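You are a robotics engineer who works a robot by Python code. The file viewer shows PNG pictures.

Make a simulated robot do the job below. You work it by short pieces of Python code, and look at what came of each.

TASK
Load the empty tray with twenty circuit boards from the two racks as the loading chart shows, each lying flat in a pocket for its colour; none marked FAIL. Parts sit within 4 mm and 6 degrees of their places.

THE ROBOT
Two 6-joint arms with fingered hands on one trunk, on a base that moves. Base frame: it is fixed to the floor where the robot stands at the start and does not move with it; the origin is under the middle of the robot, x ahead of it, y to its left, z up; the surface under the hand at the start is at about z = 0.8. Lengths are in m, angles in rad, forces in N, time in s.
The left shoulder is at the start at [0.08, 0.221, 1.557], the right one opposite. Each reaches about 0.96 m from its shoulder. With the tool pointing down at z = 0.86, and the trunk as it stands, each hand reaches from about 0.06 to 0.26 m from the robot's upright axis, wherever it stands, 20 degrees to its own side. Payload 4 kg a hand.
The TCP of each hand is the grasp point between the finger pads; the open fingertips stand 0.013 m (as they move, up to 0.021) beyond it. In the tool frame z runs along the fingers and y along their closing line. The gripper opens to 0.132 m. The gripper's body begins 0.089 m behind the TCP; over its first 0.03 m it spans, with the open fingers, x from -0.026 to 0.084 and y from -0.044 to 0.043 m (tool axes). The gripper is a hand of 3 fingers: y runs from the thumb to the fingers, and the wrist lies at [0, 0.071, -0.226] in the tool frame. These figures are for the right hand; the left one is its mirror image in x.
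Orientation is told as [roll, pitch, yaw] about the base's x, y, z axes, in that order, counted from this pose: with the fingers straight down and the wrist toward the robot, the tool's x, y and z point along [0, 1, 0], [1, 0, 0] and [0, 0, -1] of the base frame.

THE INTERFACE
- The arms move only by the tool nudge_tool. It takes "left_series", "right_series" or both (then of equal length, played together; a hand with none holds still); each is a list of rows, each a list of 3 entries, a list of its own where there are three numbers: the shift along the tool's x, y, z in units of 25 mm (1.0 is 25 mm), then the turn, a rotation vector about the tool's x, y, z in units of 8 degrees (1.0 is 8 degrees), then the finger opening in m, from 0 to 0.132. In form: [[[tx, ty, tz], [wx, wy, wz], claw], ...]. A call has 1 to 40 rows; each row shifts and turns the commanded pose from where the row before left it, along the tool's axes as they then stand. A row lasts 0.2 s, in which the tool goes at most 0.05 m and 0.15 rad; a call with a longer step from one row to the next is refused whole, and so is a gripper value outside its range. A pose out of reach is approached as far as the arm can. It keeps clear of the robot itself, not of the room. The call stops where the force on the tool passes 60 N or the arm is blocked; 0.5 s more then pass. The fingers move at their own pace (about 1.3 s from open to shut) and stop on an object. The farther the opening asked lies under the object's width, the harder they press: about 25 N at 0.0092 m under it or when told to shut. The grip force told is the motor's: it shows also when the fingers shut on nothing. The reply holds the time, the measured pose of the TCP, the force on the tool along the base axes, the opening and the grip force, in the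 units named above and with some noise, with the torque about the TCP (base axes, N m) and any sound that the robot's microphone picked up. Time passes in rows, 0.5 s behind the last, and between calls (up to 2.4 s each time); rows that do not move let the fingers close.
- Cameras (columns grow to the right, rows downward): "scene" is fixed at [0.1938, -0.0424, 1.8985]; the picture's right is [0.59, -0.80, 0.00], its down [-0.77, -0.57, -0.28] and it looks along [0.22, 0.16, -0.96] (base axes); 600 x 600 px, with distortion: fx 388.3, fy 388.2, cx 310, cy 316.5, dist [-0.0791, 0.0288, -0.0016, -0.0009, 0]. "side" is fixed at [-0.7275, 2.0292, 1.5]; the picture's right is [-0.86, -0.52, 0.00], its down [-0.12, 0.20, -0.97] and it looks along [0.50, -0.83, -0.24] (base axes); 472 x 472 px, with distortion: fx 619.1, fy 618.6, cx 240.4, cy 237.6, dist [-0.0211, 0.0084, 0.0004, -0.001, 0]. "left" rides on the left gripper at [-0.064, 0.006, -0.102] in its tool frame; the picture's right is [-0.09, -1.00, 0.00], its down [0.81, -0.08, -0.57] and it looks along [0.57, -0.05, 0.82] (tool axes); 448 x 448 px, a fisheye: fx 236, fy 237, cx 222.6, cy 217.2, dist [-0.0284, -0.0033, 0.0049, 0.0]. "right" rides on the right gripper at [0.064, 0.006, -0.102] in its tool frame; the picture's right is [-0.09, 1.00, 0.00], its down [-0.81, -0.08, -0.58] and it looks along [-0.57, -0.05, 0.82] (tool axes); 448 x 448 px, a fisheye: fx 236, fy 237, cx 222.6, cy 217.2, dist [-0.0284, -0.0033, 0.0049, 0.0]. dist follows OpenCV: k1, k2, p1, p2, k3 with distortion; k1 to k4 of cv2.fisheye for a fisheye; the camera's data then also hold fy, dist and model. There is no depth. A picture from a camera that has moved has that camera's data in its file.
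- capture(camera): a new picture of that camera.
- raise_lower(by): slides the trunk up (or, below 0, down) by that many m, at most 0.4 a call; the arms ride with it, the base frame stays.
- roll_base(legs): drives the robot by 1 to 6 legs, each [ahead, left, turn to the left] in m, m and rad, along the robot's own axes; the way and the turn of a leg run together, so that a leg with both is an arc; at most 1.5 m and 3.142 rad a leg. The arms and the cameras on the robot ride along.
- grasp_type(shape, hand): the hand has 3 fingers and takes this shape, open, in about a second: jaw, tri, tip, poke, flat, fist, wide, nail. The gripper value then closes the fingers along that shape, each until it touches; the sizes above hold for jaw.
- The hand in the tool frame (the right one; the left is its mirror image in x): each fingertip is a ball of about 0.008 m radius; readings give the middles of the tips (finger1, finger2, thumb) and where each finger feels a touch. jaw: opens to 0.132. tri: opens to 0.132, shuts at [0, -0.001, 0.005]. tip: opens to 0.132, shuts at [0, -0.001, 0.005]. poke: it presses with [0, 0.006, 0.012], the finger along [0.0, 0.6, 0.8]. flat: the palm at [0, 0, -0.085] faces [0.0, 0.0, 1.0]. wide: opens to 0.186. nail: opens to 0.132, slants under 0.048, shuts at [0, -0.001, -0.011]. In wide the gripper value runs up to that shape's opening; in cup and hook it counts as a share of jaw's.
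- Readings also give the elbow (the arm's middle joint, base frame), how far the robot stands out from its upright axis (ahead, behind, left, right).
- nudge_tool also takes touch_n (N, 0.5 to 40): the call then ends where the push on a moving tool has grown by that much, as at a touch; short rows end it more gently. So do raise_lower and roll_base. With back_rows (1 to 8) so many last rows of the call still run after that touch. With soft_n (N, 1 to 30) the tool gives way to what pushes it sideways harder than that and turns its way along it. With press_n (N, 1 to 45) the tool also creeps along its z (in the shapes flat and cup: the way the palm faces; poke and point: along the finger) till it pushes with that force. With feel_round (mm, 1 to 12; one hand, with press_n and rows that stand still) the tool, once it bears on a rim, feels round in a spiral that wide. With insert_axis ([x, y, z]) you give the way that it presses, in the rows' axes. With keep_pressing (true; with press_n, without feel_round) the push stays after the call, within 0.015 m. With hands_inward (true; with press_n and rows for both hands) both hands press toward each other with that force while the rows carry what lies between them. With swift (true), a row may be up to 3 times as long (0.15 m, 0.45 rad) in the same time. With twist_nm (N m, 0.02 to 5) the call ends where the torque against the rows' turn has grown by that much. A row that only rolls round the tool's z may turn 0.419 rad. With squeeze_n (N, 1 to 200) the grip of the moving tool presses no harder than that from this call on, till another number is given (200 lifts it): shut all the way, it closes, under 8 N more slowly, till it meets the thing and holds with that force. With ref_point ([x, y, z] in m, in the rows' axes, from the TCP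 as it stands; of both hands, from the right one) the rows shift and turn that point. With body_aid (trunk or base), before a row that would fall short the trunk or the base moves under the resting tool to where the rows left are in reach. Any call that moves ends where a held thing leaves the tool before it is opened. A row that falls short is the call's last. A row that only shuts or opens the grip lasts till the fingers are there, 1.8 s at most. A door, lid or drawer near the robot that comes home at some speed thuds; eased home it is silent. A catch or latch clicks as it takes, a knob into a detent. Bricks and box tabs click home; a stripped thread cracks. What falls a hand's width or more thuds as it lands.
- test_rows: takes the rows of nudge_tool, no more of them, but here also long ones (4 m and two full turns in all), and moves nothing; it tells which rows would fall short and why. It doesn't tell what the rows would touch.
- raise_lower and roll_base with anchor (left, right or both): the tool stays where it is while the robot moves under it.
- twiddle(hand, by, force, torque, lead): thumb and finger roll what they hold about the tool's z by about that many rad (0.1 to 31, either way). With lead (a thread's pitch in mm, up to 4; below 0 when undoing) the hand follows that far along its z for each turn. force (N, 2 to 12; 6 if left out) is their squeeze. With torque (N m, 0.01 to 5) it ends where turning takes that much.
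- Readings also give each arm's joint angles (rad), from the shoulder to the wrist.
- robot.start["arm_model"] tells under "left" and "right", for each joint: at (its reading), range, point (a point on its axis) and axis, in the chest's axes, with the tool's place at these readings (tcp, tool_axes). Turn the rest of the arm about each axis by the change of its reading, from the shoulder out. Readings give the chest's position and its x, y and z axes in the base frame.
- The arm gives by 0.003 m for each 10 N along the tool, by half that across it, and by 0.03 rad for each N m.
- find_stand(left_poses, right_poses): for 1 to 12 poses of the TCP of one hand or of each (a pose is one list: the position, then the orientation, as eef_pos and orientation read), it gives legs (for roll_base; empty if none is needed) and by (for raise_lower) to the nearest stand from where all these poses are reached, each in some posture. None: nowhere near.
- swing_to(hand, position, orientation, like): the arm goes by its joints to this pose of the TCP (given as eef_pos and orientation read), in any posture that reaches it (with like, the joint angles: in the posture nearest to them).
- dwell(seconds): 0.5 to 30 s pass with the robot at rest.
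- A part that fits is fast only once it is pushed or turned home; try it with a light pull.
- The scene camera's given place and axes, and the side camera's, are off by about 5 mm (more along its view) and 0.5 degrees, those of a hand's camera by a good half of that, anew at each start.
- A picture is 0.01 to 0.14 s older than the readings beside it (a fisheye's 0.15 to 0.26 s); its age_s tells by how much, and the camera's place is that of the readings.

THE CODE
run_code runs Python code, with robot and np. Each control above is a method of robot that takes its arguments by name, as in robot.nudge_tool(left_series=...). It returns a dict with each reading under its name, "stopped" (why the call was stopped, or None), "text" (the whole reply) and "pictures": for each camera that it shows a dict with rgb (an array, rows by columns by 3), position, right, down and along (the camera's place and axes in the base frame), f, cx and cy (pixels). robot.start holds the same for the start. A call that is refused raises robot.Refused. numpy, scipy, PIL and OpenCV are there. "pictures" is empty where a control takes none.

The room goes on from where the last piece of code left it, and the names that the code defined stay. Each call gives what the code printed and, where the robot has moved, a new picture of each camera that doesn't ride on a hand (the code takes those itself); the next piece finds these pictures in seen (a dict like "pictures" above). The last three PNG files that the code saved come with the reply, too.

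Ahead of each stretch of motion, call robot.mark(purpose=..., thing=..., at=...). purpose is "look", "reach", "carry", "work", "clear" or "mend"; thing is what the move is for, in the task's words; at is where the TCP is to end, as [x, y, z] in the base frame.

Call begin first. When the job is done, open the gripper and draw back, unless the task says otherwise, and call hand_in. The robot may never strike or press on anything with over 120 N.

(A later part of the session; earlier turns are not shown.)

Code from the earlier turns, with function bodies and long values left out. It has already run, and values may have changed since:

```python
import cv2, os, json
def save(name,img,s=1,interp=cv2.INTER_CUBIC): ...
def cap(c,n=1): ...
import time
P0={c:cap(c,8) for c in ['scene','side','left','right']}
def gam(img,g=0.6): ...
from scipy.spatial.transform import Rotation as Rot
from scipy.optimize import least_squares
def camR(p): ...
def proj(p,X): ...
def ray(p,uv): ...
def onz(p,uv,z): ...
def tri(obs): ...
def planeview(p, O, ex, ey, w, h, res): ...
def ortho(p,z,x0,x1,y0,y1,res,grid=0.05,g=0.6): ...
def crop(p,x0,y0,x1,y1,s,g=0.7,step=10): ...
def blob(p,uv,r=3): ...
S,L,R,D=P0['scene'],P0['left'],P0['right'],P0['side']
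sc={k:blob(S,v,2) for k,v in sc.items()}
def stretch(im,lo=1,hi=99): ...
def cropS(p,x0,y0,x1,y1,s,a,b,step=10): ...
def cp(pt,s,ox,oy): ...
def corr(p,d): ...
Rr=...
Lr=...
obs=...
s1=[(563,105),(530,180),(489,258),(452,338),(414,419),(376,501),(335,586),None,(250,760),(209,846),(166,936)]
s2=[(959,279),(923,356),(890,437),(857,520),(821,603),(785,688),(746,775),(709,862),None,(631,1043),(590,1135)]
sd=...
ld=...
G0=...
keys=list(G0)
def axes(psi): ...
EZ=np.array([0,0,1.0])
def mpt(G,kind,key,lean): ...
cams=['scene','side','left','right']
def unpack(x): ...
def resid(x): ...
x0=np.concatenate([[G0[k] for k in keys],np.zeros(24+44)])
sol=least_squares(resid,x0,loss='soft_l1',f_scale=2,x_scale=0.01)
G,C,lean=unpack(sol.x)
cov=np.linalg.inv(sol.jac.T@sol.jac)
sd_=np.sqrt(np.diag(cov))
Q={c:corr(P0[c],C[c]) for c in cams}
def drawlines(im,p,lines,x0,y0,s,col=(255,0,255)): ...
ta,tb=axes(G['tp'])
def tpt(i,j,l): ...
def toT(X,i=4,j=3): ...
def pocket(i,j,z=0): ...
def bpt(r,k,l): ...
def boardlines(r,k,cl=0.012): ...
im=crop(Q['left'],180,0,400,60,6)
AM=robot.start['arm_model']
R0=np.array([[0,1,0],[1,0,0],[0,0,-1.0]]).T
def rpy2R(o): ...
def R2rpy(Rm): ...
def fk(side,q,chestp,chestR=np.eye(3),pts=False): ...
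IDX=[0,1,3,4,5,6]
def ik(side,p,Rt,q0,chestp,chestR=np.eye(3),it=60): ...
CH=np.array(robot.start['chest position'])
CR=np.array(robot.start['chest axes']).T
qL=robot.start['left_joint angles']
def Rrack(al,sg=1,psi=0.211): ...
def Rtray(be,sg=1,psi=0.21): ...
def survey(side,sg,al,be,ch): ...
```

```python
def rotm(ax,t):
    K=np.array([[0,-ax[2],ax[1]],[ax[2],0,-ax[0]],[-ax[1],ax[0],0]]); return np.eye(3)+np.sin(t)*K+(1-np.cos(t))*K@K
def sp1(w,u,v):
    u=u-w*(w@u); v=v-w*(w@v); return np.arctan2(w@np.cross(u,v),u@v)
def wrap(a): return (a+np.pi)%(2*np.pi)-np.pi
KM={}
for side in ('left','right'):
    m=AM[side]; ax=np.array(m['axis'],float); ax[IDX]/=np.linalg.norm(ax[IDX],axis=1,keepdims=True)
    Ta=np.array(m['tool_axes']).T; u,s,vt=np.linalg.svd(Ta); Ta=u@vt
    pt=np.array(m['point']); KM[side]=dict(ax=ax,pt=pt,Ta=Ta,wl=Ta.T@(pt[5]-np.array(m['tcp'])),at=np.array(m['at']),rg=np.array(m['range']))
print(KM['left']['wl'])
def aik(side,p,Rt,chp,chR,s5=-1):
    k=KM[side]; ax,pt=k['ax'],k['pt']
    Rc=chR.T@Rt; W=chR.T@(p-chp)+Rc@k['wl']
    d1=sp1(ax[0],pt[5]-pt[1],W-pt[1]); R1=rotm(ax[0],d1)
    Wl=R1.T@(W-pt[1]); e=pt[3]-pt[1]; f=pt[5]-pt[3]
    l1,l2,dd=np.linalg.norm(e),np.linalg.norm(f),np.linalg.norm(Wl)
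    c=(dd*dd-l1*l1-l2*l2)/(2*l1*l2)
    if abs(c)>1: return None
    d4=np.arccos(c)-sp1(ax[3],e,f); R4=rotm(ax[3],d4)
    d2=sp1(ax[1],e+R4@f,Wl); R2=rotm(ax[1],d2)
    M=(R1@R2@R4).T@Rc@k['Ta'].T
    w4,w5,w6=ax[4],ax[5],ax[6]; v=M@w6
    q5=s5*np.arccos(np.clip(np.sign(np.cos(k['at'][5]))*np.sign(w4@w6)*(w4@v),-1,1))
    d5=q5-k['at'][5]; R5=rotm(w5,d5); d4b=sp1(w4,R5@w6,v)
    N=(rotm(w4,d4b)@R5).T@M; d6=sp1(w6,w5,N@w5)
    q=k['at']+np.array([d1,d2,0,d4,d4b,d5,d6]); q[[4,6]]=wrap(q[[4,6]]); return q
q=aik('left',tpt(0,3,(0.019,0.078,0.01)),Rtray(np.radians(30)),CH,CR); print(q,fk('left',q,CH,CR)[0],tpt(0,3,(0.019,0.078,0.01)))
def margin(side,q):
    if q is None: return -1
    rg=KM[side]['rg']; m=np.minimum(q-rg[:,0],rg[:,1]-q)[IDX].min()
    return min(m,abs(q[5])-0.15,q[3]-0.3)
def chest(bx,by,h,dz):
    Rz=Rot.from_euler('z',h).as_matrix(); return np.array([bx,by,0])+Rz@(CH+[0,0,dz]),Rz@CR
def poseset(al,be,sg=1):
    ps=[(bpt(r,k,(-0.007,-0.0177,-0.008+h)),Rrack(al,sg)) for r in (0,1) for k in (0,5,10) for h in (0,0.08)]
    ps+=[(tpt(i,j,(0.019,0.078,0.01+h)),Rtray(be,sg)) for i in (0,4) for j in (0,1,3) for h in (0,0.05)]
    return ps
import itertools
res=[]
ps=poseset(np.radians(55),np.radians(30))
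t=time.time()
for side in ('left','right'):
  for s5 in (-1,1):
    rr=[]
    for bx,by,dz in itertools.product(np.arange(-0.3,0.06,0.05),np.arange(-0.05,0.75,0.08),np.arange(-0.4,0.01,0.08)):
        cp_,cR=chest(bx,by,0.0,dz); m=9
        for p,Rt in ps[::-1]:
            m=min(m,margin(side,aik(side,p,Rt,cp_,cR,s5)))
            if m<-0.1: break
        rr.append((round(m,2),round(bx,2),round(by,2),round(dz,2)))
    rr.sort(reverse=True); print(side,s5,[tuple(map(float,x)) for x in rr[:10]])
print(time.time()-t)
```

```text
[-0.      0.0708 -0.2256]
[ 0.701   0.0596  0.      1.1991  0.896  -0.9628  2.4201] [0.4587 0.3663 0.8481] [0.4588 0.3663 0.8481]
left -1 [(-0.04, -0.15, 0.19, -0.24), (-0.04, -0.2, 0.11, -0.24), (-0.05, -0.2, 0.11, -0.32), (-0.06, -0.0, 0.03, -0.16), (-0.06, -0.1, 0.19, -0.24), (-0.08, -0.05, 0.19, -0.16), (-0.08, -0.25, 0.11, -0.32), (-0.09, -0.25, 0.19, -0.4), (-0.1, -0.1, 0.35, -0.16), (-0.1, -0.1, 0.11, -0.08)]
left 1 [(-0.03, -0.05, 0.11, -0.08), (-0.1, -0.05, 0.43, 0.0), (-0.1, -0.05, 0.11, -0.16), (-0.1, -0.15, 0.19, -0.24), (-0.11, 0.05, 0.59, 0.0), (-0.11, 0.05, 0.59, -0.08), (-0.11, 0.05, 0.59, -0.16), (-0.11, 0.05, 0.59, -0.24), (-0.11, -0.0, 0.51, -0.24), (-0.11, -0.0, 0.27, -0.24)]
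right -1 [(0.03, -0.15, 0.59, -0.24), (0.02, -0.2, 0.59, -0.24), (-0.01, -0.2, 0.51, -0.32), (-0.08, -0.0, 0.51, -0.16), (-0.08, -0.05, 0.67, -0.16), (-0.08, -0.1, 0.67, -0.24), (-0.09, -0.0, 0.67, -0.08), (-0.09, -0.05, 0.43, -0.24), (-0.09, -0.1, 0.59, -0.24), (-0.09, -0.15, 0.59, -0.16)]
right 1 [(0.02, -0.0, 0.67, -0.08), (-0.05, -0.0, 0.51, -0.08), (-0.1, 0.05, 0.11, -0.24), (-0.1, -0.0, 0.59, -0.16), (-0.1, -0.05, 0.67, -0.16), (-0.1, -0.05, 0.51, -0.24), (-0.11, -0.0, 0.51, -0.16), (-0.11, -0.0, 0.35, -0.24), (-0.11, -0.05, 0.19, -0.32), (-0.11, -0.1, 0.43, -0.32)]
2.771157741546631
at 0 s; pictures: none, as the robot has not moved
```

```python
def evalstand(side,s5,ps,bx,by,h,dz,cut=-0.1):
    cp_,cR=chest(bx,by,h,dz); m=9
    for p,Rt in ps[::-1]:
        m=min(m,margin(side,aik(side,p,Rt,cp_,cR,s5)))
        if m<cut: break
    return m
t=time.time()
for sg,al,be in ((1,55,30),(1,45,40),(-1,45,40)):
  ps=poseset(np.radians(al),np.radians(be),sg)
  for side in ('left','right'):
    for s5 in (-1,1):
      rr=[]
      for bx,by,h,dz in itertools.product(np.arange(-0.35,0.11,0.075),np.arange(-0.05,0.75,0.1),(-0.5,-0.15,0.2,0.55),np.arange(-0.6,0.01,0.1)):
        rr.append((round(evalstand(side,s5,ps,bx,by,h,dz),2),round(bx,2),round(by,2),h,round(dz,2)))
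      rr.sort(reverse=True); print(sg,al,side,s5,[tuple(map(float,x)) for x in rr[:5]])
print(time.time()-t)
def show(side,s5,ps,st):
    cp_,cR=chest(*st)
    for p,Rt in ps:
        q=aik(side,p,Rt,cp_,cR,s5); print(p.round(3),None if q is None else q[IDX].round(2))
show('left',-1,poseset(np.radians(55),np.radians(30)),(-0.15,0.19,0,-0.24))
```

```text
1 55 left -1 [(0.03, -0.05, 0.15, 0.55, -0.2), (0.03, -0.12, 0.15, 0.2, -0.2), (-0.04, -0.2, 0.25, -0.5, -0.2), (-0.04, -0.27, 0.15, -0.5, -0.3), (-0.05, -0.2, 0.15, -0.15, -0.3)]
1 55 left 1 [(-0.03, -0.05, 0.25, -0.15, -0.1), (-0.06, -0.12, 0.15, -0.15, -0.1), (-0.1, 0.1, 0.35, 0.55, -0.3), (-0.1, 0.03, 0.65, -0.5, -0.4), (-0.1, 0.03, 0.35, 0.2, -0.3)]
1 55 right -1 [(-0.01, -0.12, 0.55, -0.5, -0.3), (-0.01, -0.2, 0.55, -0.15, -0.3), (-0.01, -0.35, 0.45, 0.55, -0.3), (-0.03, -0.05, 0.55, -0.5, -0.3), (-0.04, -0.12, 0.55, -0.15, -0.3)]
1 55 right 1 [(-0.04, -0.05, 0.65, 0.2, -0.1), (-0.06, -0.12, 0.55, 0.2, -0.1), (-0.08, 0.03, 0.55, -0.15, -0.1), (-0.1, 0.1, 0.05, 0.2, -0.2), (-0.1, 0.03, 0.45, -0.5, -0.3)]
1 45 left -1 [(-0.04, -0.12, 0.25, -0.15, -0.2), (-0.07, -0.05, 0.15, 0.2, -0.2), (-0.07, -0.2, 0.15, -0.15, -0.3), (-0.07, -0.27, 0.15, -0.5, -0.3), (-0.09, 0.03, 0.15, 0.55, -0.2)]
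1 45 left 1 [(-0.1, 0.03, 0.65, -0.15, -0.6), (-0.1, 0.03, 0.45, 0.55, -0.5), (-0.1, 0.03, -0.05, 0.55, -0.4), (-0.1, 0.03, -0.05, -0.15, -0.6), (-0.1, -0.05, 0.55, 0.55, -0.2)]
1 45 right -1 [(-0.06, -0.2, 0.55, 0.2, -0.3), (-0.07, -0.05, 0.55, -0.5, -0.3), (-0.07, -0.12, 0.65, 0.2, -0.2), (-0.08, -0.12, 0.55, -0.15, -0.3), (-0.08, -0.2, 0.55, 0.55, -0.2)]
1 45 right 1 [(-0.1, 0.03, 0.65, -0.5, -0.0), (-0.1, 0.03, 0.65, -0.5, -0.1), (-0.1, 0.03, 0.65, -0.5, -0.2), (-0.1, 0.03, 0.45, -0.5, -0.4), (-0.1, -0.05, 0.55, -0.15, -0.3)]
-1 45 left -1 [(-0.1, 0.1, 0.25, 0.2, -0.2), (-0.1, 0.1, 0.25, -0.15, -0.0), (-0.1, 0.1, 0.25, -0.15, -0.1), (-0.1, 0.1, -0.05, 0.2, -0.6), (-0.1, 0.03, 0.65, -0.15, -0.2)]
-1 45 left 1 [(-0.1, 0.1, 0.25, 0.2, -0.2), (-0.1, 0.1, 0.25, -0.15, -0.0), (-0.1, 0.1, 0.25, -0.15, -0.1), (-0.1, 0.1, -0.05, 0.2, -0.6), (-0.1, 0.03, 0.65, -0.15, -0.2)]
-1 45 right -1 [(-0.1, -0.05, 0.55, 0.55, -0.0), (-0.1, -0.12, 0.55, 0.55, -0.0), (-0.1, -0.2, 0.55, 0.55, -0.0), (-0.1, -0.2, 0.45, 0.55, -0.6), (-0.1, -0.35, 0.65, 0.2, -0.0)]
-1 45 right 1 [(-0.1, 0.1, 0.45, -0.5, -0.6), (-0.1, 0.03, 0.65, 0.55, -0.0), (-0.1, -0.05, 0.55, 0.55, -0.0), (-0.1, -0.12, 0.55, 0.55, -0.0), (-0.1, -0.2, 0.55, 0.55, -0.0)]
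16.33082342147827
[0.569 0.139 0.886] [-0.5   0.35  1.45  0.13 -0.69  1.86]
[0.569 0.139 0.966] [-0.5   0.39  1.62  0.1  -0.9   1.89]
[0.394 0.102 0.886] [-0.8   0.03  1.86 -0.27 -0.81  2.28]
[0.394 0.102 0.966] [-0.8   0.1   2.03 -0.23 -1.03  2.21]
[0.219 0.064 0.886] [-1.28 -0.12  2.02 -0.73 -1.04  2.78]
[0.219 0.064 0.966] [-1.28 -0.04  2.19 -0.66 -1.23  2.6 ]
[ 0.604 -0.026  0.886] [-0.7   0.77  0.74 -0.27 -0.41  2.29]
[ 0.604 -0.026  0.966] [-0.7   0.75  1.   -0.18 -0.65  2.19]
[ 0.429 -0.064  0.886] [-0.97  0.44  1.3  -0.53 -0.73  2.58]
[ 0.429 -0.064  0.966] [-0.97  0.48  1.48 -0.44 -0.92  2.45]
[ 0.254 -0.102  0.886] [-1.31  0.33  1.47 -0.8  -0.98  2.88]
[ 0.254 -0.102  0.966] [-1.31  0.38  1.64 -0.71 -1.14  2.71]
[0.383 0.72  0.848] [ 0.84  0.46  1.35  0.77 -1.45  2.75]
[0.383 0.72  0.898] [ 0.84  0.49  1.45  0.76 -1.54  2.84]
[0.409 0.602 0.848] [ 0.64  0.29  1.61  0.68 -1.38  2.96]
[0.409 0.602 0.898] [ 0.64  0.33  1.7   0.67 -1.49  3.04]
[0.459 0.366 0.848] [ 0.12  0.19  1.76  0.36 -1.17 -2.86]
[0.459 0.366 0.898] [ 0.12  0.23  1.85  0.34 -1.3  -2.81]
[0.126 0.665 0.848] [ 1.29 -0.    1.99  0.9  -1.87  2.59]
[0.126 0.665 0.898] [ 1.29  0.05  2.08  0.94 -1.96  2.72]
[0.151 0.547 0.848] [ 1.07 -0.27  2.24  0.84 -1.71  2.72]
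[0.151 0.547 0.898] [ 1.07 -0.22  2.35  0.86 -1.82  2.84]
[0.201 0.311 0.848] [-0.02 -0.54  2.42  0.26 -1.07 -2.74]
[0.201 0.311 0.898] [-0.02 -0.49  2.54  0.24 -1.24 -2.7 ]
at 0 s; pictures: none, as the robot has not moved
```

```python
def marg2(q):
    if q is None: return -1.0
    q=q.copy(); q[6]=q[6]%(2*np.pi); rg=KM['left']['rg']
    m=np.minimum(q-rg[:,0],rg[:,1]-q)[IDX].min()
    return min(m,-q[5]-0.15,q[3]-0.25)
def psets(al,be,slots,pockets):
    ps=[(bpt(r,k,(-0.007,-0.0177,-0.008+h)),Rrack(al)) for r,k in slots for h in (0,0.07)]
    ps+=[(tpt(i,j,(0.019,0.078,0.01+h)),Rtray(be)) for i,j in pockets for h in (0,0.04)]
    return ps
def ev(ps,st):
    cp_,cR=chest(*st); return min(marg2(aik('left',p,Rt,cp_,cR,-1)) for p,Rt in ps)
from scipy.optimize import differential_evolution
allslots=[(0,0),(0,10),(1,0),(1,10)]
for al,be in ((55,30),(50,35),(60,25)):
  for nm,cols in (('all',(0,1,3)),('j01',(0,1)),('j23',(2,3)),('j012',(0,2)),('j123',(1,3))):
    ps=psets(np.radians(al),np.radians(be),allslots,[(i,j) for i in (0,4) for j in cols])
    r=differential_evolution(lambda v:-ev(ps,(v[0],v[1],0.0,v[2])),[(-0.4,0.2),(-0.2,0.4),(-0.5,0.03)],popsize=8,maxiter=25,seed=1,tol=1e-3,polish=False)
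    print(al,be,nm,r.x.round(3),round(-r.fun,3))
```

```text
55 30 all [-0.096  0.029 -0.191] -0.067
55 30 j01 [-0.185  0.09  -0.196] 0.198
55 30 j23 [-0.161 -0.083 -0.145] 0.204
55 30 j012 [-0.13   0.052 -0.187] 0.1
55 30 j123 [-0.113 -0.052 -0.174] 0.097
50 35 all [-0.075  0.039 -0.191] -0.068
50 35 j01 [-0.186  0.116 -0.187] 0.188
50 35 j23 [-0.15  -0.057 -0.126] 0.224
50 35 j012 [-0.118  0.072 -0.176] 0.097
50 35 j123 [-0.102 -0.032 -0.163] 0.097
60 25 all [-0.096 -0.013 -0.235] -0.064
60 25 j01 [-0.191  0.063 -0.215] 0.203
60 25 j23 [-0.166 -0.107 -0.152] 0.219
60 25 j012 [-0.137  0.025 -0.208] 0.106
60 25 j123 [-0.131 -0.064 -0.181] 0.094
at 0 s; pictures: none, as the robot has not moved
```

```python
A_,B_=axes(0.211)
def ab(X): X=np.asarray(X); return np.array([X@A_,X@B_,X[2]]).round(4)
Sq,Dq,Lq,Rq=Q['scene'],Q['side'],Q['left'],Q['right']
print('table near-right',ab(onz(Sq,(395,466),0.806)),'far-left',ab(onz(Sq,(176,139),0.806)))
print('table near-right tri',[ab(tri([(Sq,(394.5,465.5)),(Dq,(325.8,263))])[0])], 'far-left',ab(tri([(Sq,(175.7,139)),(Dq,(26,338))])[0]))
print('chart top-left',ab(tri([(Sq,(217,117.5)),(Dq,(89.5,229))])[0]),'top-right',ab(tri([(Sq,(363,172.5)),(Dq,(150,207))])[0]),'bottom-left',ab(tri([(Sq,(213,214)),(Dq,(131,305))])[0]))
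for uv in [(352,480),(330,540),(303,598),(365,475),(320,598)]: print('floor',uv,ab(onz(Sq,uv,0)))
print('tray origin',ab(tpt(4,3,(0,0,0))),'racks',ab(bpt(0,10,(0,0,0))),ab(bpt(1,10,(0,0,0))),ab(bpt(1,0,(0,0,0))))
save('a.png',crop(Sq,180,380,460,600,4,0.7,20))
save('b.png',crop(Dq,0,0,472,472,2,0.8,40))
im=planeview(Sq,tpt(4,3,(0.1,0.2,0.023)),-tb,-ta,0.28,0.16,0.00025); im=stretch(im,1,80)
for u in np.arange(-0.05,0.1,0.01): cv2.putText(im,'%.2f'%u,(600,int((0.1-u)/0.00025)+4),0,0.4,(255,255,0),1); cv2.line(im,(580,int((0.1-u)/0.00025)),(595,int((0.1-u)/0.00025)),(255,255,0),1)
save('c.png',im)
```

```text
table near-right [ 0.1817 -0.3289  0.806 ] far-left [0.8447 0.7392 0.806 ]
table near-right tri [array([ 0.1812, -0.3296,  0.7962])] far-left [0.8494 0.7476 0.7941]
chart top-left [0.7896 0.4769 1.0669] top-right [0.7908 0.0572 1.0648] bottom-left [0.6434 0.4728 0.822 ]
floor (352, 480) [ 0.043 -0.354  0.   ]
floor (330, 540) [-0.2324 -0.3679  0.    ]
floor (303, 598) [-0.4959 -0.359   0.    ]
floor (365, 475) [ 0.088  -0.3998  0.    ]
floor (320, 598) [-0.4648 -0.4259  0.    ]
tray origin [0.243  0.1843 0.8381] racks [0.2343 0.0349 0.8945] [ 0.2335 -0.1353  0.8945] [ 0.5919 -0.1346  0.8945]
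at 0 s; pictures: a.png, b.png, c.png
```

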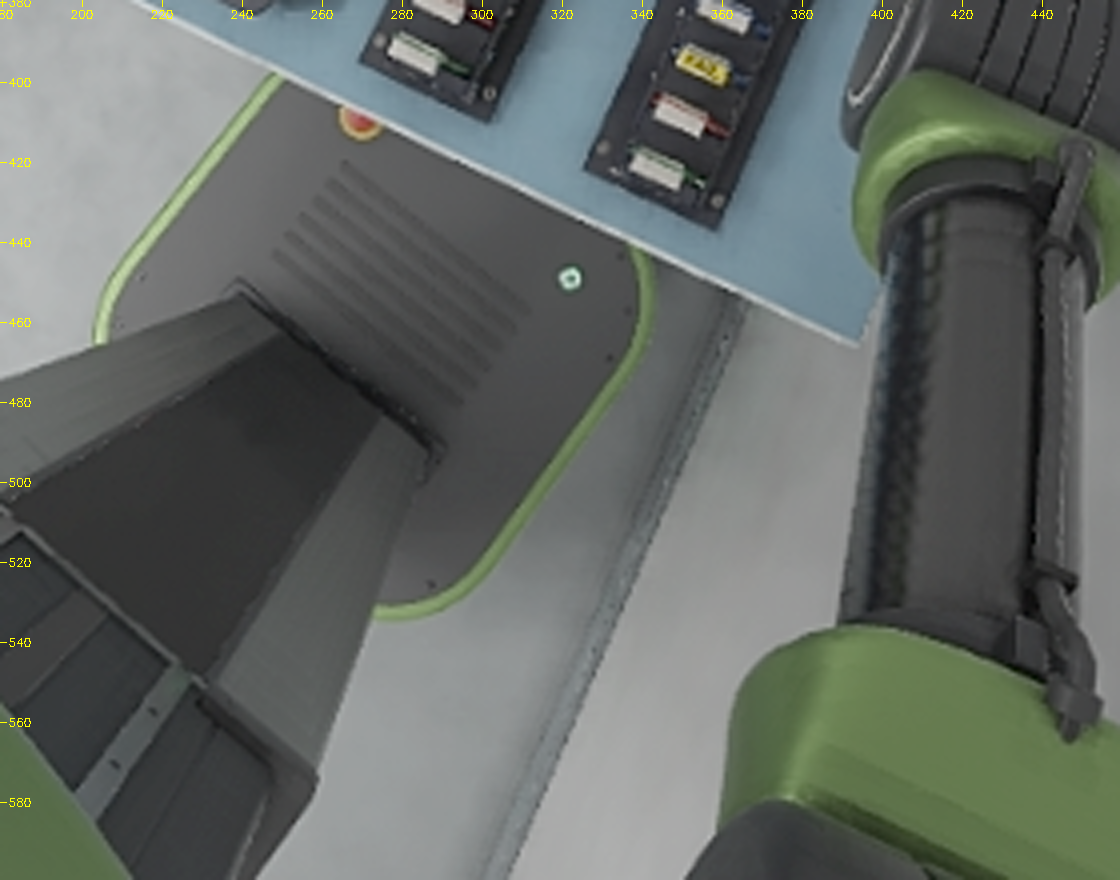

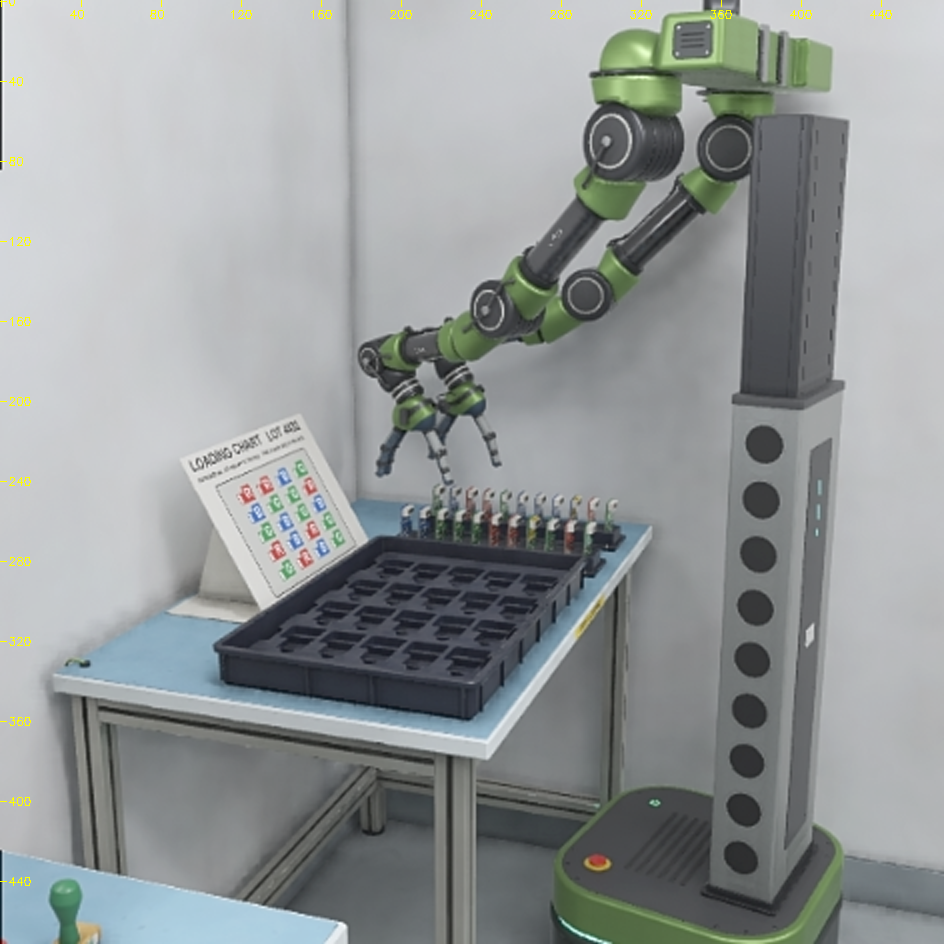

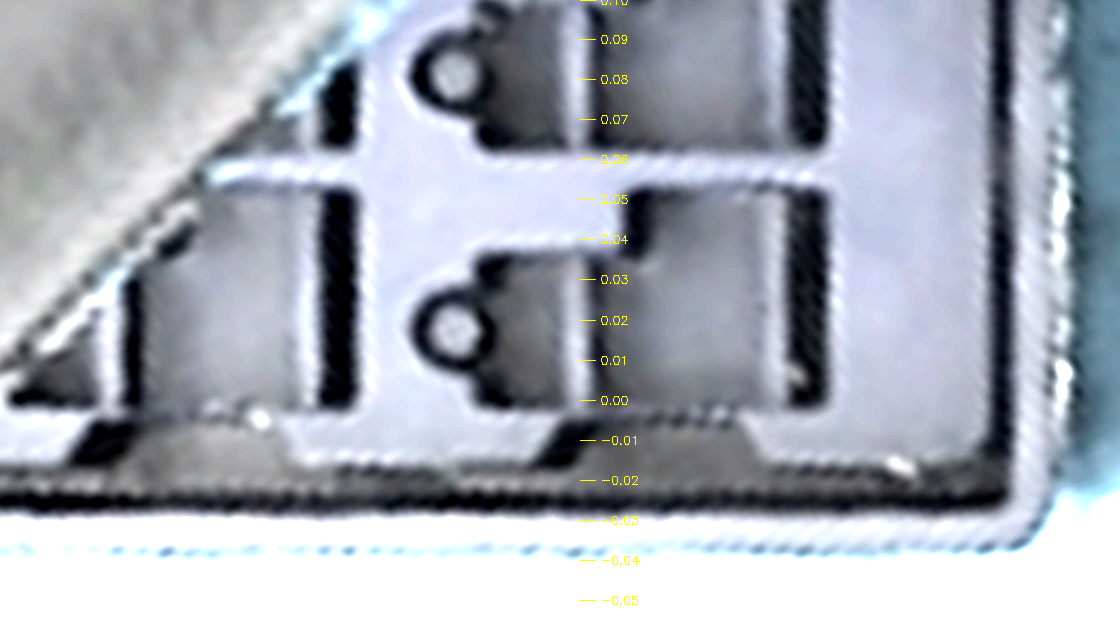

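```python
def stand_from(a_,b_,h,dz):
    P=a_*A_+b_*B_; return (P[0],P[1],h,dz)
near=[(0,10),(0,5),(1,10),(1,5)]; far=[(0,4),(0,0),(1,4),(1,0)]
for al,be in ((55,30),(60,25),(50,35)):
  for nm,sl,cols in (('near j01',near,(0,1)),('far j23',far,(2,3)),('near j23',near,(2,3)),('far j01',far,(0,1))):
    ps=psets(np.radians(al),np.radians(be),sl,[(i,j) for i in (0,4) for j in cols])
    r=differential_evolution(lambda v:-ev(ps,stand_from(v[0],v[1],0.0,v[2])),[(-0.45,0.0),(0.0,0.4),(-0.5,0.03)],popsize=8,maxiter=25,seed=1,tol=1e-3,polish=False)
    print(al,be,nm,r.x.round(3),round(-r.fun,3))
    if al==55:
        cp_,cR=chest(*stand_from(r.x[0],r.x[1],0,r.x[2])); qs=np.array([aik('left',p,Rt,cp_,cR,-1) for p,Rt in ps]); qs[:,6]%=2*np.pi
        print('   ',qs.min(0)[IDX].round(2),qs.max(0)[IDX].round(2))
```

```text
55 30 near j01 [-0.168  0.136 -0.195] 0.21
    [-1.16 -0.32  0.48 -0.71 -1.8   1.92] [ 1.25  0.88  2.25  0.88 -0.6   2.79]
55 30 far j23 [-0.038  0.001 -0.1  ] 0.206
    [-0.82 -0.48  1.24 -0.5  -1.8   1.06] [ 1.44  0.26  2.1   0.85 -0.36  2.8 ]
55 30 near j23 [-0.195  0.002 -0.124] 0.174
    [-0.98 -0.61  0.44 -0.68 -1.55  1.18] [ 1.06  0.79  2.24  0.92 -0.32  2.83]
55 30 far j01 [-0.174  0.133 -0.207] 0.199
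    [-0.72 -0.01  0.46 -0.22 -1.81  1.48] [ 1.25  0.91  1.98  0.88 -0.35  2.8 ]
60 25 near j01 [-0.179  0.115 -0.21 ] 0.224
60 25 far j23 [-0.042  0.001 -0.119] 0.149
60 25 near j23 [-0.223  0.001 -0.141] 0.134
60 25 far j01 [-0.155  0.091 -0.2  ] 0.201
50 35 near j01 [-0.159  0.159 -0.184] 0.2
50 35 far j23 [-0.073  0.    -0.083] 0.255
50 35 near j23 [-0.167  0.001 -0.114] 0.211
50 35 far j01 [-0.14   0.15  -0.171] 0.184
at 0 s; pictures: none, as the robot has not moved
```

```python
for al,be in ((55,30),(50,35)):
    ps=psets(np.radians(al),np.radians(be),far,[(i,j) for i in (0,4) for j in (2,3)])
    for dz in (-0.07,-0.09,-0.11):
        cp_,cR=chest(0,0,0,dz); qs=[aik('left',p,Rt,cp_,cR,-1) for p,Rt in ps]
        qs=np.array(qs); qs[:,6]%=2*np.pi
        print(al,dz,round(ev(ps,(0,0,0,dz)),3),qs.min(0)[IDX].round(2),qs.max(0)[IDX].round(2))
robot.mark(purpose='reach',thing='first circuit board in the left rack',at=list(bpt(0,4,(-0.008,-0.0177,-0.008))))
r=robot.grasp_type(shape='tip',hand='left'); print(r['text'])
p=cap('left'); save('a.png',p['rgb'],2)
```

```text
55 -0.07 0.068 [-0.92 -0.55  1.24 -0.79 -1.83  0.97] [ 1.56  0.19  2.05  0.89 -0.22  2.89]
55 -0.09 0.117 [-0.92 -0.56  1.32 -0.71 -1.86  1.07] [ 1.56  0.18  2.12  0.84 -0.27  2.8 ]
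55 -0.11 0.104 [-0.92 -0.57  1.39 -0.64 -1.9   1.14] [ 1.56  0.17  2.18  0.85 -0.32  2.79]
50 -0.07 0.134 [-0.89 -0.54  1.15 -0.53 -1.87  1.14] [ 1.57  0.24  2.09  0.91 -0.35  2.69]
50 -0.09 0.097 [-0.89 -0.54  1.24 -0.48 -1.91  1.21] [ 1.57  0.22  2.15  0.9  -0.4   2.73]
50 -0.11 0.059 [-0.89 -0.54  1.31 -0.44 -1.95  1.27] [ 1.57  0.21  2.21  0.89 -0.45  2.78]
time: 0.9
left_eef_pos: [0.5843, 0.0915, 0.942]
left_orientation: [0.001, 0.003, 0.002]
left_contact_force: [-0.5, -0.3, -0.8]
left_ft_torque: [-0.02, 0.03, 0.0]
left_finger_gap: 0.1316
left_gripper_force: 0.0
left_shape: tip
left_fingertips: [[-0.0121, 0.0735, 0.005], [0.0122, 0.0737, 0.005], [0.0006, -0.075, 0.0035]]
left_joint angles: [-0.22, 0.667, 0.0, 0.674, 0.157, -2.019, 0.239]
left_elbow: [0.3356, 0.1658, 1.2852]
right_eef_pos: [0.5824, -0.0918, 0.943]
right_orientation: [0.0, 0.001, -0.001]
right_contact_force: [-0.4, 0.8, -0.1]
right_ft_torque: [0.0, 0.04, -0.02]
right_finger_gap: 0.132
right_gripper_force: 0.1
right_shape: jaw
right_fingertips: [[0.0123, 0.0742, 0.0049], [-0.0115, 0.0736, 0.0053], [-0.0001, -0.075, 0.0041]]
right_joint angles: [-0.222, 0.663, 0.0, 0.681, 0.157, -2.023, 0.239]
right_elbow: [0.3335, -0.1655, 1.2845]
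trunk travel left (down, up): [-0.809, 0.031]
robot x, y, heading: [0.0002, -0.0001, 0.001]
stands out: [0.716, 0.29, 0.306, 0.306]
chest position: [0.0057, -0.0002, 1.5565]
chest axes: [[1.0, 0.0, -0.0035], [0.0, 1.0, 0.0], [0.0035, 0.0, 1.0]]
at 1 s; pictures: scene, side, a.png
```

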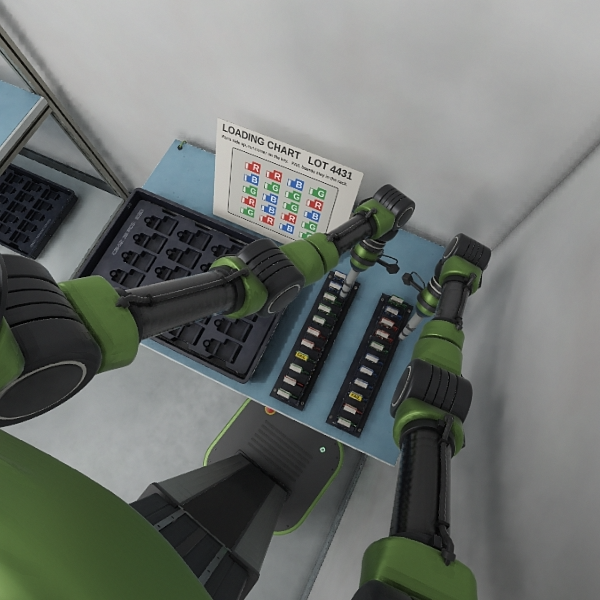

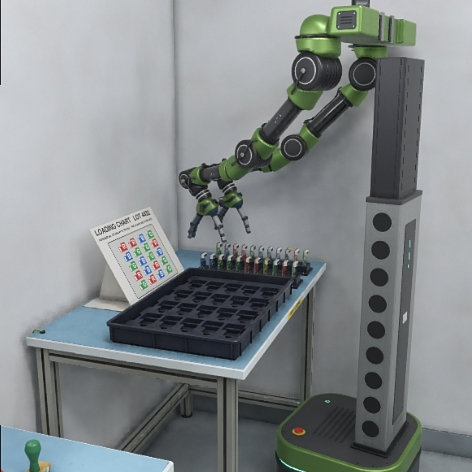

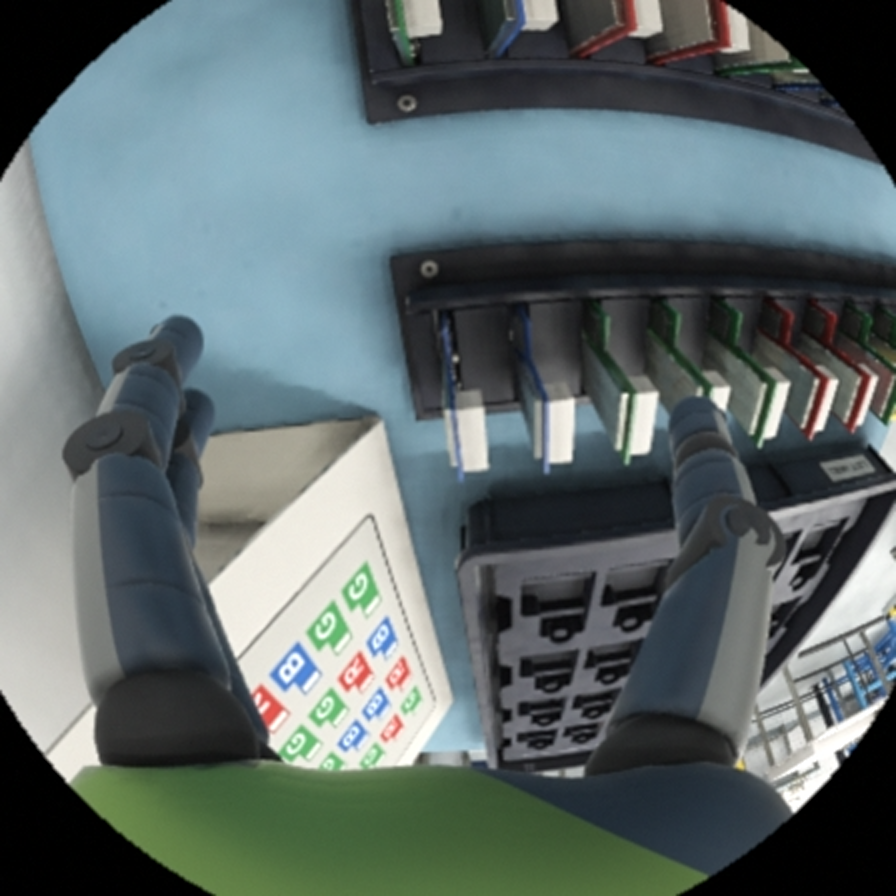

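```python
from scipy.spatial.transform import Slerp
LAST=r
def meas(r,side='left'): return np.array(r[side+'_eef_pos']),rpy2R(r[side+'_orientation'])
CMD={'left':(np.array([0.5835,0.0915,0.9425]),rpy2R([0,0.002,0.001])),'right':(np.array([0.5829,-0.0916,0.943]),rpy2R([0,0,0]))}
def torows(start,poses,gaps):
    p,Rm=start; rows=[]
    for (p2,R2),g in zip(poses,gaps):
        t=Rm.T@(p2-p); w=Rot.from_matrix(Rm.T@R2).as_rotvec()
        rows.append([(t/0.025).tolist(),(w/np.radians(8)).tolist(),float(g)]); p,Rm=p2,R2
    return rows
def ease(s): return s*s*(3-2*s)
def jointpath(side,q0,q1,n,chp,chR,start=None):
    out=[]
    p0,R0_=fk(side,q0,chp,chR)
    dp=np.zeros(3) if start is None else start[0]-p0
    dR=np.zeros(3) if start is None else Rot.from_matrix(start[1]@R0_.T).as_rotvec()
    for s in ease(np.arange(1,n+1)/n):
        p,Rm=fk(side,np.array(q0)+(np.array(q1)-q0)*s,chp,chR)
        out.append((p+dp*(1-s),Rot.from_rotvec(dR*(1-s)).as_matrix()@Rm))
    return out
def armpts(side,q,chp,chR):
    p,Rt,P,A=fk(side,q,chp,chR,True); sx=-1 if side=='left' else 1
    segs=[(P[1],P[3],0.07),(P[3],P[5],0.06),(P[5],p+Rt@[0,0,-0.12],0.05),(p+Rt@[0,0,-0.12],p+Rt@[sx*0.07,0,-0.11],0.025),(p+Rt@[0,0.03,-0.1],p+Rt@[0,0.07 if side=='right' else 0.03,0],0.025),(p+Rt@[0,-0.03,-0.1],p+Rt@[0,-0.07 if side=='right' else -0.03,0],0.02)]
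    X=np.concatenate([np.linspace(a,b,8) for a,b,r_ in segs]); rad=np.repeat([s[2] for s in segs],8); return X,rad
qR=np.array(r['right_joint angles']); qL=np.array(r['left_joint angles'])
ps1=psets(np.radians(53),np.radians(32),far,[(i,j) for i in (0,4) for j in (2,3)])+[(bpt(1,k,(-0.007,-0.0177,0.11)),Rrack(np.radians(53))) for k in (0,4)]
ps2=psets(np.radians(53),np.radians(32),near,[(i,j) for i in (0,4) for j in (0,1)])+[(bpt(1,k,(-0.007,-0.0177,0.11)),Rrack(np.radians(53))) for k in (5,10)]
stB=stand_from(-0.168,0.136,0,-0.195)
for qq in ([-0.2,0.66,0,1.6,0.157,-1.9,0.24],[-0.15,0.9,0,1.6,0.157,-1.9,0.24],[-0.15,1.1,0,1.3,0.157,-1.9,0.24],[-0.15,1.1,0,1.6,0.157,-1.9,0.24],[-0.15,1.3,0,1.5,0.157,-1.9,0.24]):
    o=[]
    for st,ps in (((0,0,0,-0.085),ps1),(stB,ps2)):
        cp_,cR=chest(*st); X,rad=armpts('right',qq,cp_,cR); m=9
        for p,Rt in ps:
            Y,r2=armpts('left',aik('left',p,Rt,cp_,cR,-1),cp_,cR)
            m=min(m,(np.linalg.norm(X[:,None]-Y[None],axis=2)-rad[:,None]-r2[None]).min())
        o.append((round(m,3),'wall',round((X@B_-rad).min()+0.365,3),'far',round(0.87-(X@A_+rad).max(),3),'tcp',ab(fk('right',qq,cp_,cR)[0])))
    print(qq,o)
```

```text
[-0.2, 0.66, 0, 1.6, 0.157, -1.9, 0.24] [(np.float64(0.029), 'wall', np.float64(0.059), 'far', np.float64(0.071), 'tcp', array([ 0.74  , -0.2254,  1.2132])), (np.float64(-0.102), 'wall', np.float64(0.195), 'far', np.float64(0.239), 'tcp', array([ 0.572 , -0.0894,  1.1032]))]
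[-0.15, 0.9, 0, 1.6, 0.157, -1.9, 0.24] [(np.float64(0.084), 'wall', np.float64(0.038), 'far', np.float64(0.046), 'tcp', array([ 0.7806, -0.2633,  1.3888])), (np.float64(-0.071), 'wall', np.float64(0.174), 'far', np.float64(0.214), 'tcp', array([ 0.6126, -0.1273,  1.2788]))]
[-0.15, 1.1, 0, 1.3, 0.157, -1.9, 0.24] [(np.float64(0.132), 'wall', np.float64(0.035), 'far', np.float64(-0.004), 'tcp', array([ 0.8245, -0.266 ,  1.4123])), (np.float64(-0.037), 'wall', np.float64(0.171), 'far', np.float64(0.164), 'tcp', array([ 0.6565, -0.13  ,  1.3023]))]
[-0.15, 1.1, 0, 1.6, 0.157, -1.9, 0.24] [(np.float64(0.132), 'wall', np.float64(0.04), 'far', np.float64(0.058), 'tcp', array([ 0.7821, -0.2634,  1.5393])), (np.float64(-0.037), 'wall', np.float64(0.176), 'far', np.float64(0.226), 'tcp', array([ 0.6141, -0.1274,  1.4293]))]
[-0.15, 1.3, 0, 1.5, 0.157, -1.9, 0.24] [(np.float64(0.189), 'wall', np.float64(0.039), 'far', np.float64(0.067), 'tcp', array([ 0.7798, -0.2633,  1.6506])), (np.float64(0.032), 'wall', np.float64(0.175), 'far', np.float64(0.235), 'tcp', array([ 0.6118, -0.1273,  1.5406]))]
at 1 s; pictures: none, as the robot has not moved
```

```python
def standB(h):
    sh=np.array(stB[:2])+np.array([0.08,0.221]); c,s=np.cos(h),np.sin(h)
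    o=sh-np.array([0.08*c-0.221*s,0.08*s+0.221*c]); return (o[0],o[1],h,stB[3])
def leftcloud(st,ps):
    cp_,cR=chest(*st); YY=[armpts('left',aik('left',p,Rt,cp_,cR,-1),cp_,cR) for p,Rt in ps]
    return np.concatenate([y[0] for y in YY]),np.concatenate([y[1] for y in YY])
stA=(0,0,0,-0.085); YA=leftcloud(stA,ps1)
for h in (0,-0.1,-0.2):
  sB=standB(h); YB=leftcloud(sB,ps2); rr=[]
  for q1,q2,q4 in itertools.product((-0.25,-0.2),np.arange(0.9,1.7,0.1),np.arange(1.2,2.3,0.2)):
    qq=np.array([q1,q2,0,q4,0.157,-1.95,0.24]); m=[]
    for st,Y in ((stA,YA),(sB,YB)):
        cp_,cR=chest(*st); X,rad=armpts('right',qq,cp_,cR)
        m+=[(np.linalg.norm(X[:,None]-Y[0][None],axis=2)-rad[:,None]-Y[1][None]).min(),(X@B_-rad).min()+0.365]
    if min(m)<0.04: continue
    f=min(0.87-(lambda X,rad:(X@A_+rad).max())(*armpts('right',qR+(qq-qR)*s,CH,CR)) for s in np.linspace(0,1,8))
    if f>0.06: rr.append((round(np.abs(qq-qR).sum(),2),qq[[0,1,3]].round(2).tolist(),np.round(m,3).tolist(),round(f,3)))
  rr.sort(); print(h,rr[:4])
```

```text
0 []
-0.1 []
-0.2 []
at 1 s; pictures: none, as the robot has not moved
```

```python
def farc(q): 
    X,rad=armpts('right',q,CH,CR); return 0.87-(X@A_+rad).max()
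print('start far',farc(qR))
for h in (0,-0.1,-0.2):
  sB=standB(h); YB=leftcloud(sB,ps2); rr=[]
  for q1,q2,q4 in itertools.product((-0.25,-0.2),np.arange(0.9,1.7,0.1),np.arange(1.2,2.3,0.2)):
    qq=np.array([q1,q2,0,q4,0.157,-1.95,0.24]); m=[]
    for st,Y in ((stA,YA),(sB,YB)):
        cp_,cR=chest(*st); X,rad=armpts('right',qq,cp_,cR)
        m+=[(np.linalg.norm(X[:,None]-Y[0][None],axis=2)-rad[:,None]-Y[1][None]).min(),(X@B_-rad).min()+0.365]
    if min(m)<0.035: continue
    f=min(farc(qR+(qq-qR)*s) for s in np.linspace(0,1,8))
    rr.append((round(np.abs(qq-qR).sum(),2),qq[[0,1,3]].round(2).tolist(),np.round(m,3).tolist(),round(f,3)))
  rr.sort(); print(h); [print('  ',x) for x in rr[:8]]
# far wall: floor skirting and table far edge
print(ab(onz(Dq,(170,396),0)),ab(onz(Dq,(100,448),0)))
print([ab(onz(Rq,uv,0.806)) for uv in [(427,175),(430,130),(428,70)]],[ab(onz(Lq,uv,0.806)) for uv in [(15,70),(35,150)]])
```

```text
start far 0.1924602731115862
0
   (np.float64(1.35), [-0.2, 1.4, 1.2], [0.212, 0.058, 0.066, 0.194], np.float64(-0.024))
   (np.float64(1.36), [-0.25, 1.4, 1.2], [0.204, 0.062, 0.066, 0.198], np.float64(-0.024))
   (np.float64(1.45), [-0.2, 1.5, 1.2], [0.241, 0.058, 0.098, 0.194], np.float64(-0.026))
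   (np.float64(1.46), [-0.25, 1.5, 1.2], [0.237, 0.062, 0.097, 0.198], np.float64(-0.025))
   (np.float64(1.55), [-0.2, 1.4, 1.4], [0.212, 0.058, 0.066, 0.194], np.float64(-0.012))
   (np.float64(1.55), [-0.2, 1.6, 1.2], [0.26, 0.058, 0.114, 0.194], np.float64(-0.026))
   (np.float64(1.56), [-0.25, 1.4, 1.4], [0.204, 0.062, 0.066, 0.198], np.float64(-0.012))
   (np.float64(1.56), [-0.25, 1.6, 1.2], [0.257, 0.062, 0.113, 0.198], np.float64(-0.026))
-0.1
   (np.float64(1.25), [-0.2, 1.3, 1.2], [0.179, 0.058, 0.038, 0.152], np.float64(-0.02))
   (np.float64(1.35), [-0.2, 1.4, 1.2], [0.212, 0.058, 0.072, 0.155], np.float64(-0.024))
   (np.float64(1.36), [-0.25, 1.4, 1.2], [0.204, 0.062, 0.069, 0.184], np.float64(-0.024))
   (np.float64(1.45), [-0.2, 1.3, 1.4], [0.179, 0.058, 0.038, 0.158], np.float64(-0.011))
   (np.float64(1.45), [-0.2, 1.5, 1.2], [0.241, 0.058, 0.1, 0.158], np.float64(-0.026))
   (np.float64(1.46), [-0.25, 1.5, 1.2], [0.237, 0.062, 0.099, 0.185], np.float64(-0.025))
   (np.float64(1.55), [-0.2, 1.4, 1.4], [0.212, 0.058, 0.072, 0.161], np.float64(-0.012))
   (np.float64(1.55), [-0.2, 1.6, 1.2], [0.26, 0.058, 0.121, 0.161], np.float64(-0.026))
-0.2
   (np.float64(1.25), [-0.2, 1.3, 1.2], [0.179, 0.058, 0.051, 0.098], np.float64(-0.02))
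   (np.float64(1.26), [-0.25, 1.3, 1.2], [0.171, 0.062, 0.048, 0.138], np.float64(-0.02))
   (np.float64(1.35), [-0.2, 1.4, 1.2], [0.212, 0.058, 0.077, 0.101], np.float64(-0.024))
   (np.float64(1.36), [-0.25, 1.4, 1.2], [0.204, 0.062, 0.075, 0.14], np.float64(-0.024))
   (np.float64(1.45), [-0.2, 1.3, 1.4], [0.179, 0.058, 0.051, 0.107], np.float64(-0.011))
   (np.float64(1.45), [-0.2, 1.5, 1.2], [0.241, 0.058, 0.104, 0.106], np.float64(-0.026))
   (np.float64(1.46), [-0.25, 1.3, 1.4], [0.171, 0.062, 0.048, 0.145], np.float64(-0.01))
   (np.float64(1.46), [-0.25, 1.5, 1.2], [0.237, 0.062, 0.102, 0.144], np.float64(-0.025))
[ 0.9632 -0.4346  0.    ] [1.0477 0.0885 0.    ]
[array([ 0.8339, -0.3254,  0.806 ]), array([ 0.832 , -0.2543,  0.806 ]), array([ 0.8326, -0.1706,  0.806 ])] [array([ 0.8395, -0.1855,  0.806 ]), array([ 0.8403, -0.0656,  0.806 ])]
at 1 s; pictures: none, as the robot has not moved
```

```python
def line(a,b,n,e=ease,er=None):
    sl=Slerp([0,1],Rot.from_matrix([a[1],b[1]])); s=np.arange(1,n+1)/n
    sp=e(s); sr=(er or e)(s)
    return [(a[0]+(b[0]-a[0])*u,sl(np.clip(v,0,1)).as_matrix()) for u,v in zip(sp,sr)]
def trap(s,f=0.2):
    s=np.asarray(s,float); v=1/(1-f)
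    return np.where(s<f,v*s*s/(2*f),np.where(s>1-f,1-v*(1-s)**2/(2*f),v*(s-f/2)))
qq=np.array([-0.22,1.38,0,1.8,0.157,-1.85,0.24])
parkR=fk('right',qq,CH,CR); print(ab(parkR[0]))
n=24
pathR=line(CMD['right'],parkR,n,trap)
for p,Rt in pathR[1::2]:
    q=aik('right',p,Rt,CH,CR,-1); X,rad=armpts('right',q,CH,CR); print(q[IDX].round(2),round(farc(q),3),round((X@B_-rad).min()+0.365,3))
AL=np.radians(53)
hov=(bpt(0,4,(-0.008,-0.0177,-0.008))+EZ*(0.05+0.085),Rrack(AL))
pathL=line(CMD['left'],hov,n,trap)
for (p,Rt),(p2,Rt2) in zip(pathL[1::2],pathR[1::2]):
    q=aik('left',p,Rt,CH,CR,-1); X,rad=armpts('left',q,CH,CR); Y,r2=armpts('right',aik('right',p2,Rt2,CH,CR,-1),CH,CR)
    print(q[IDX].round(2),round((X[:,2]-rad).min(),3),round((np.linalg.norm(X[:,None]-Y[None],axis=2)-rad[:,None]-r2[None]).min(),3))
gl=np.interp(np.arange(n),[0,10],[0.125,0.046])
rowsL=torows(CMD['left'],pathL,gl); rowsR=torows(CMD['right'],pathR,[0.132]*n)
print(max(np.linalg.norm(x[0]) for x in rowsR)*0.025,max(np.linalg.norm(x[1]) for x in rowsL+rowsR)*np.radians(8))
print(robot.test_rows(left_series=rowsL,right_series=rowsR)['text'])
```

```text
[ 0.6657 -0.2121  1.8995]
[-0.22  0.61  0.84  0.16 -2.09  0.25] 0.197 0.062
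[-0.22  0.5   1.22  0.18 -2.23  0.28] 0.217 0.062
[-0.22  0.46  1.58  0.2  -2.34  0.31] 0.209 0.062
[-0.22  0.49  1.83  0.22 -2.41  0.34] 0.204 0.062
[-0.22  0.57  2.    0.24 -2.45  0.36] 0.201 0.062
[-0.22  0.69  2.09  0.24 -2.45  0.37] 0.2 0.062
[-0.22  0.84  2.13  0.24 -2.42  0.36] 0.201 0.062
[-0.22  0.99  2.11  0.22 -2.35  0.34] 0.203 0.062
[-0.22  1.13  2.04  0.19 -2.22  0.31] 0.202 0.062
[-0.22  1.27  1.93  0.17 -2.04  0.27] 0.177 0.062
[-0.22  1.35  1.84  0.16 -1.9   0.25] 0.161 0.062
[-0.22  1.38  1.8   0.16 -1.85  0.24] 0.156 0.062
[-0.21  0.63  0.73  0.19 -2.03  0.27] 0.92 -0.0
[-0.19  0.51  0.97  0.28 -2.06  0.37] 0.926 0.041
[-0.16  0.36  1.23  0.4  -2.03  0.52] 0.933 0.083
[-0.13  0.22  1.45  0.5  -1.95  0.65] 0.94 0.119
[-0.11  0.08  1.62  0.58 -1.83  0.77] 0.947 0.184
[-0.1  -0.05  1.77  0.63 -1.67  0.86] 0.955 0.238
[-0.11 -0.17  1.88  0.66 -1.47  0.95] 0.964 0.239
[-0.15 -0.3   1.97  0.67 -1.24  1.03] 0.973 0.256
[-0.21 -0.41  2.02  0.66 -0.97  1.14] 0.983 0.286
[-0.33 -0.49  2.05  0.57 -0.68  1.33] 0.992 0.292
[-0.43 -0.54  2.06  0.38 -0.49  1.58] 0.995 0.291
[-0.47 -0.55  2.06  0.27 -0.43  1.72] 0.996 0.291
0.05017787662393706 0.1046337743519341
left hand would fall short: row 2, 3, 4, 5, 6, 7, 8, 9, 10 (row 2: joint 5 at its end (1 is at the shoulder); short by 0.004 m and 0.035 rad; another posture of the arm reaches the last pose; with body_aid the robot looks for a place from which the rows are in reach)
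right hand would fall short: row 1, 2, 3, 4, 5, 6, 7, 8, 9, 10, 11, 12, 13, 14, 15, 16, 17, 18, 19, 20, 21, 22, 23, 24 (row 1: joint 5 at its end (1 is at the shoulder); short by 0.005 m and 0.017 rad; another posture of the arm reaches the last pose; with body_aid the robot looks for a place from which the rows are in reach)
left fingertips at the last pose, as now bent (base frame): [[0.422, 0.185, 1.028], [0.408, 0.182, 1.009], [0.446, 0.038, 1.02]]
right fingertips at the last pose, as now bent (base frame): [[0.669, -0.081, 1.97], [0.676, -0.103, 1.965], [0.724, -0.043, 1.836]]
at 1 s; pictures: scene, side
```

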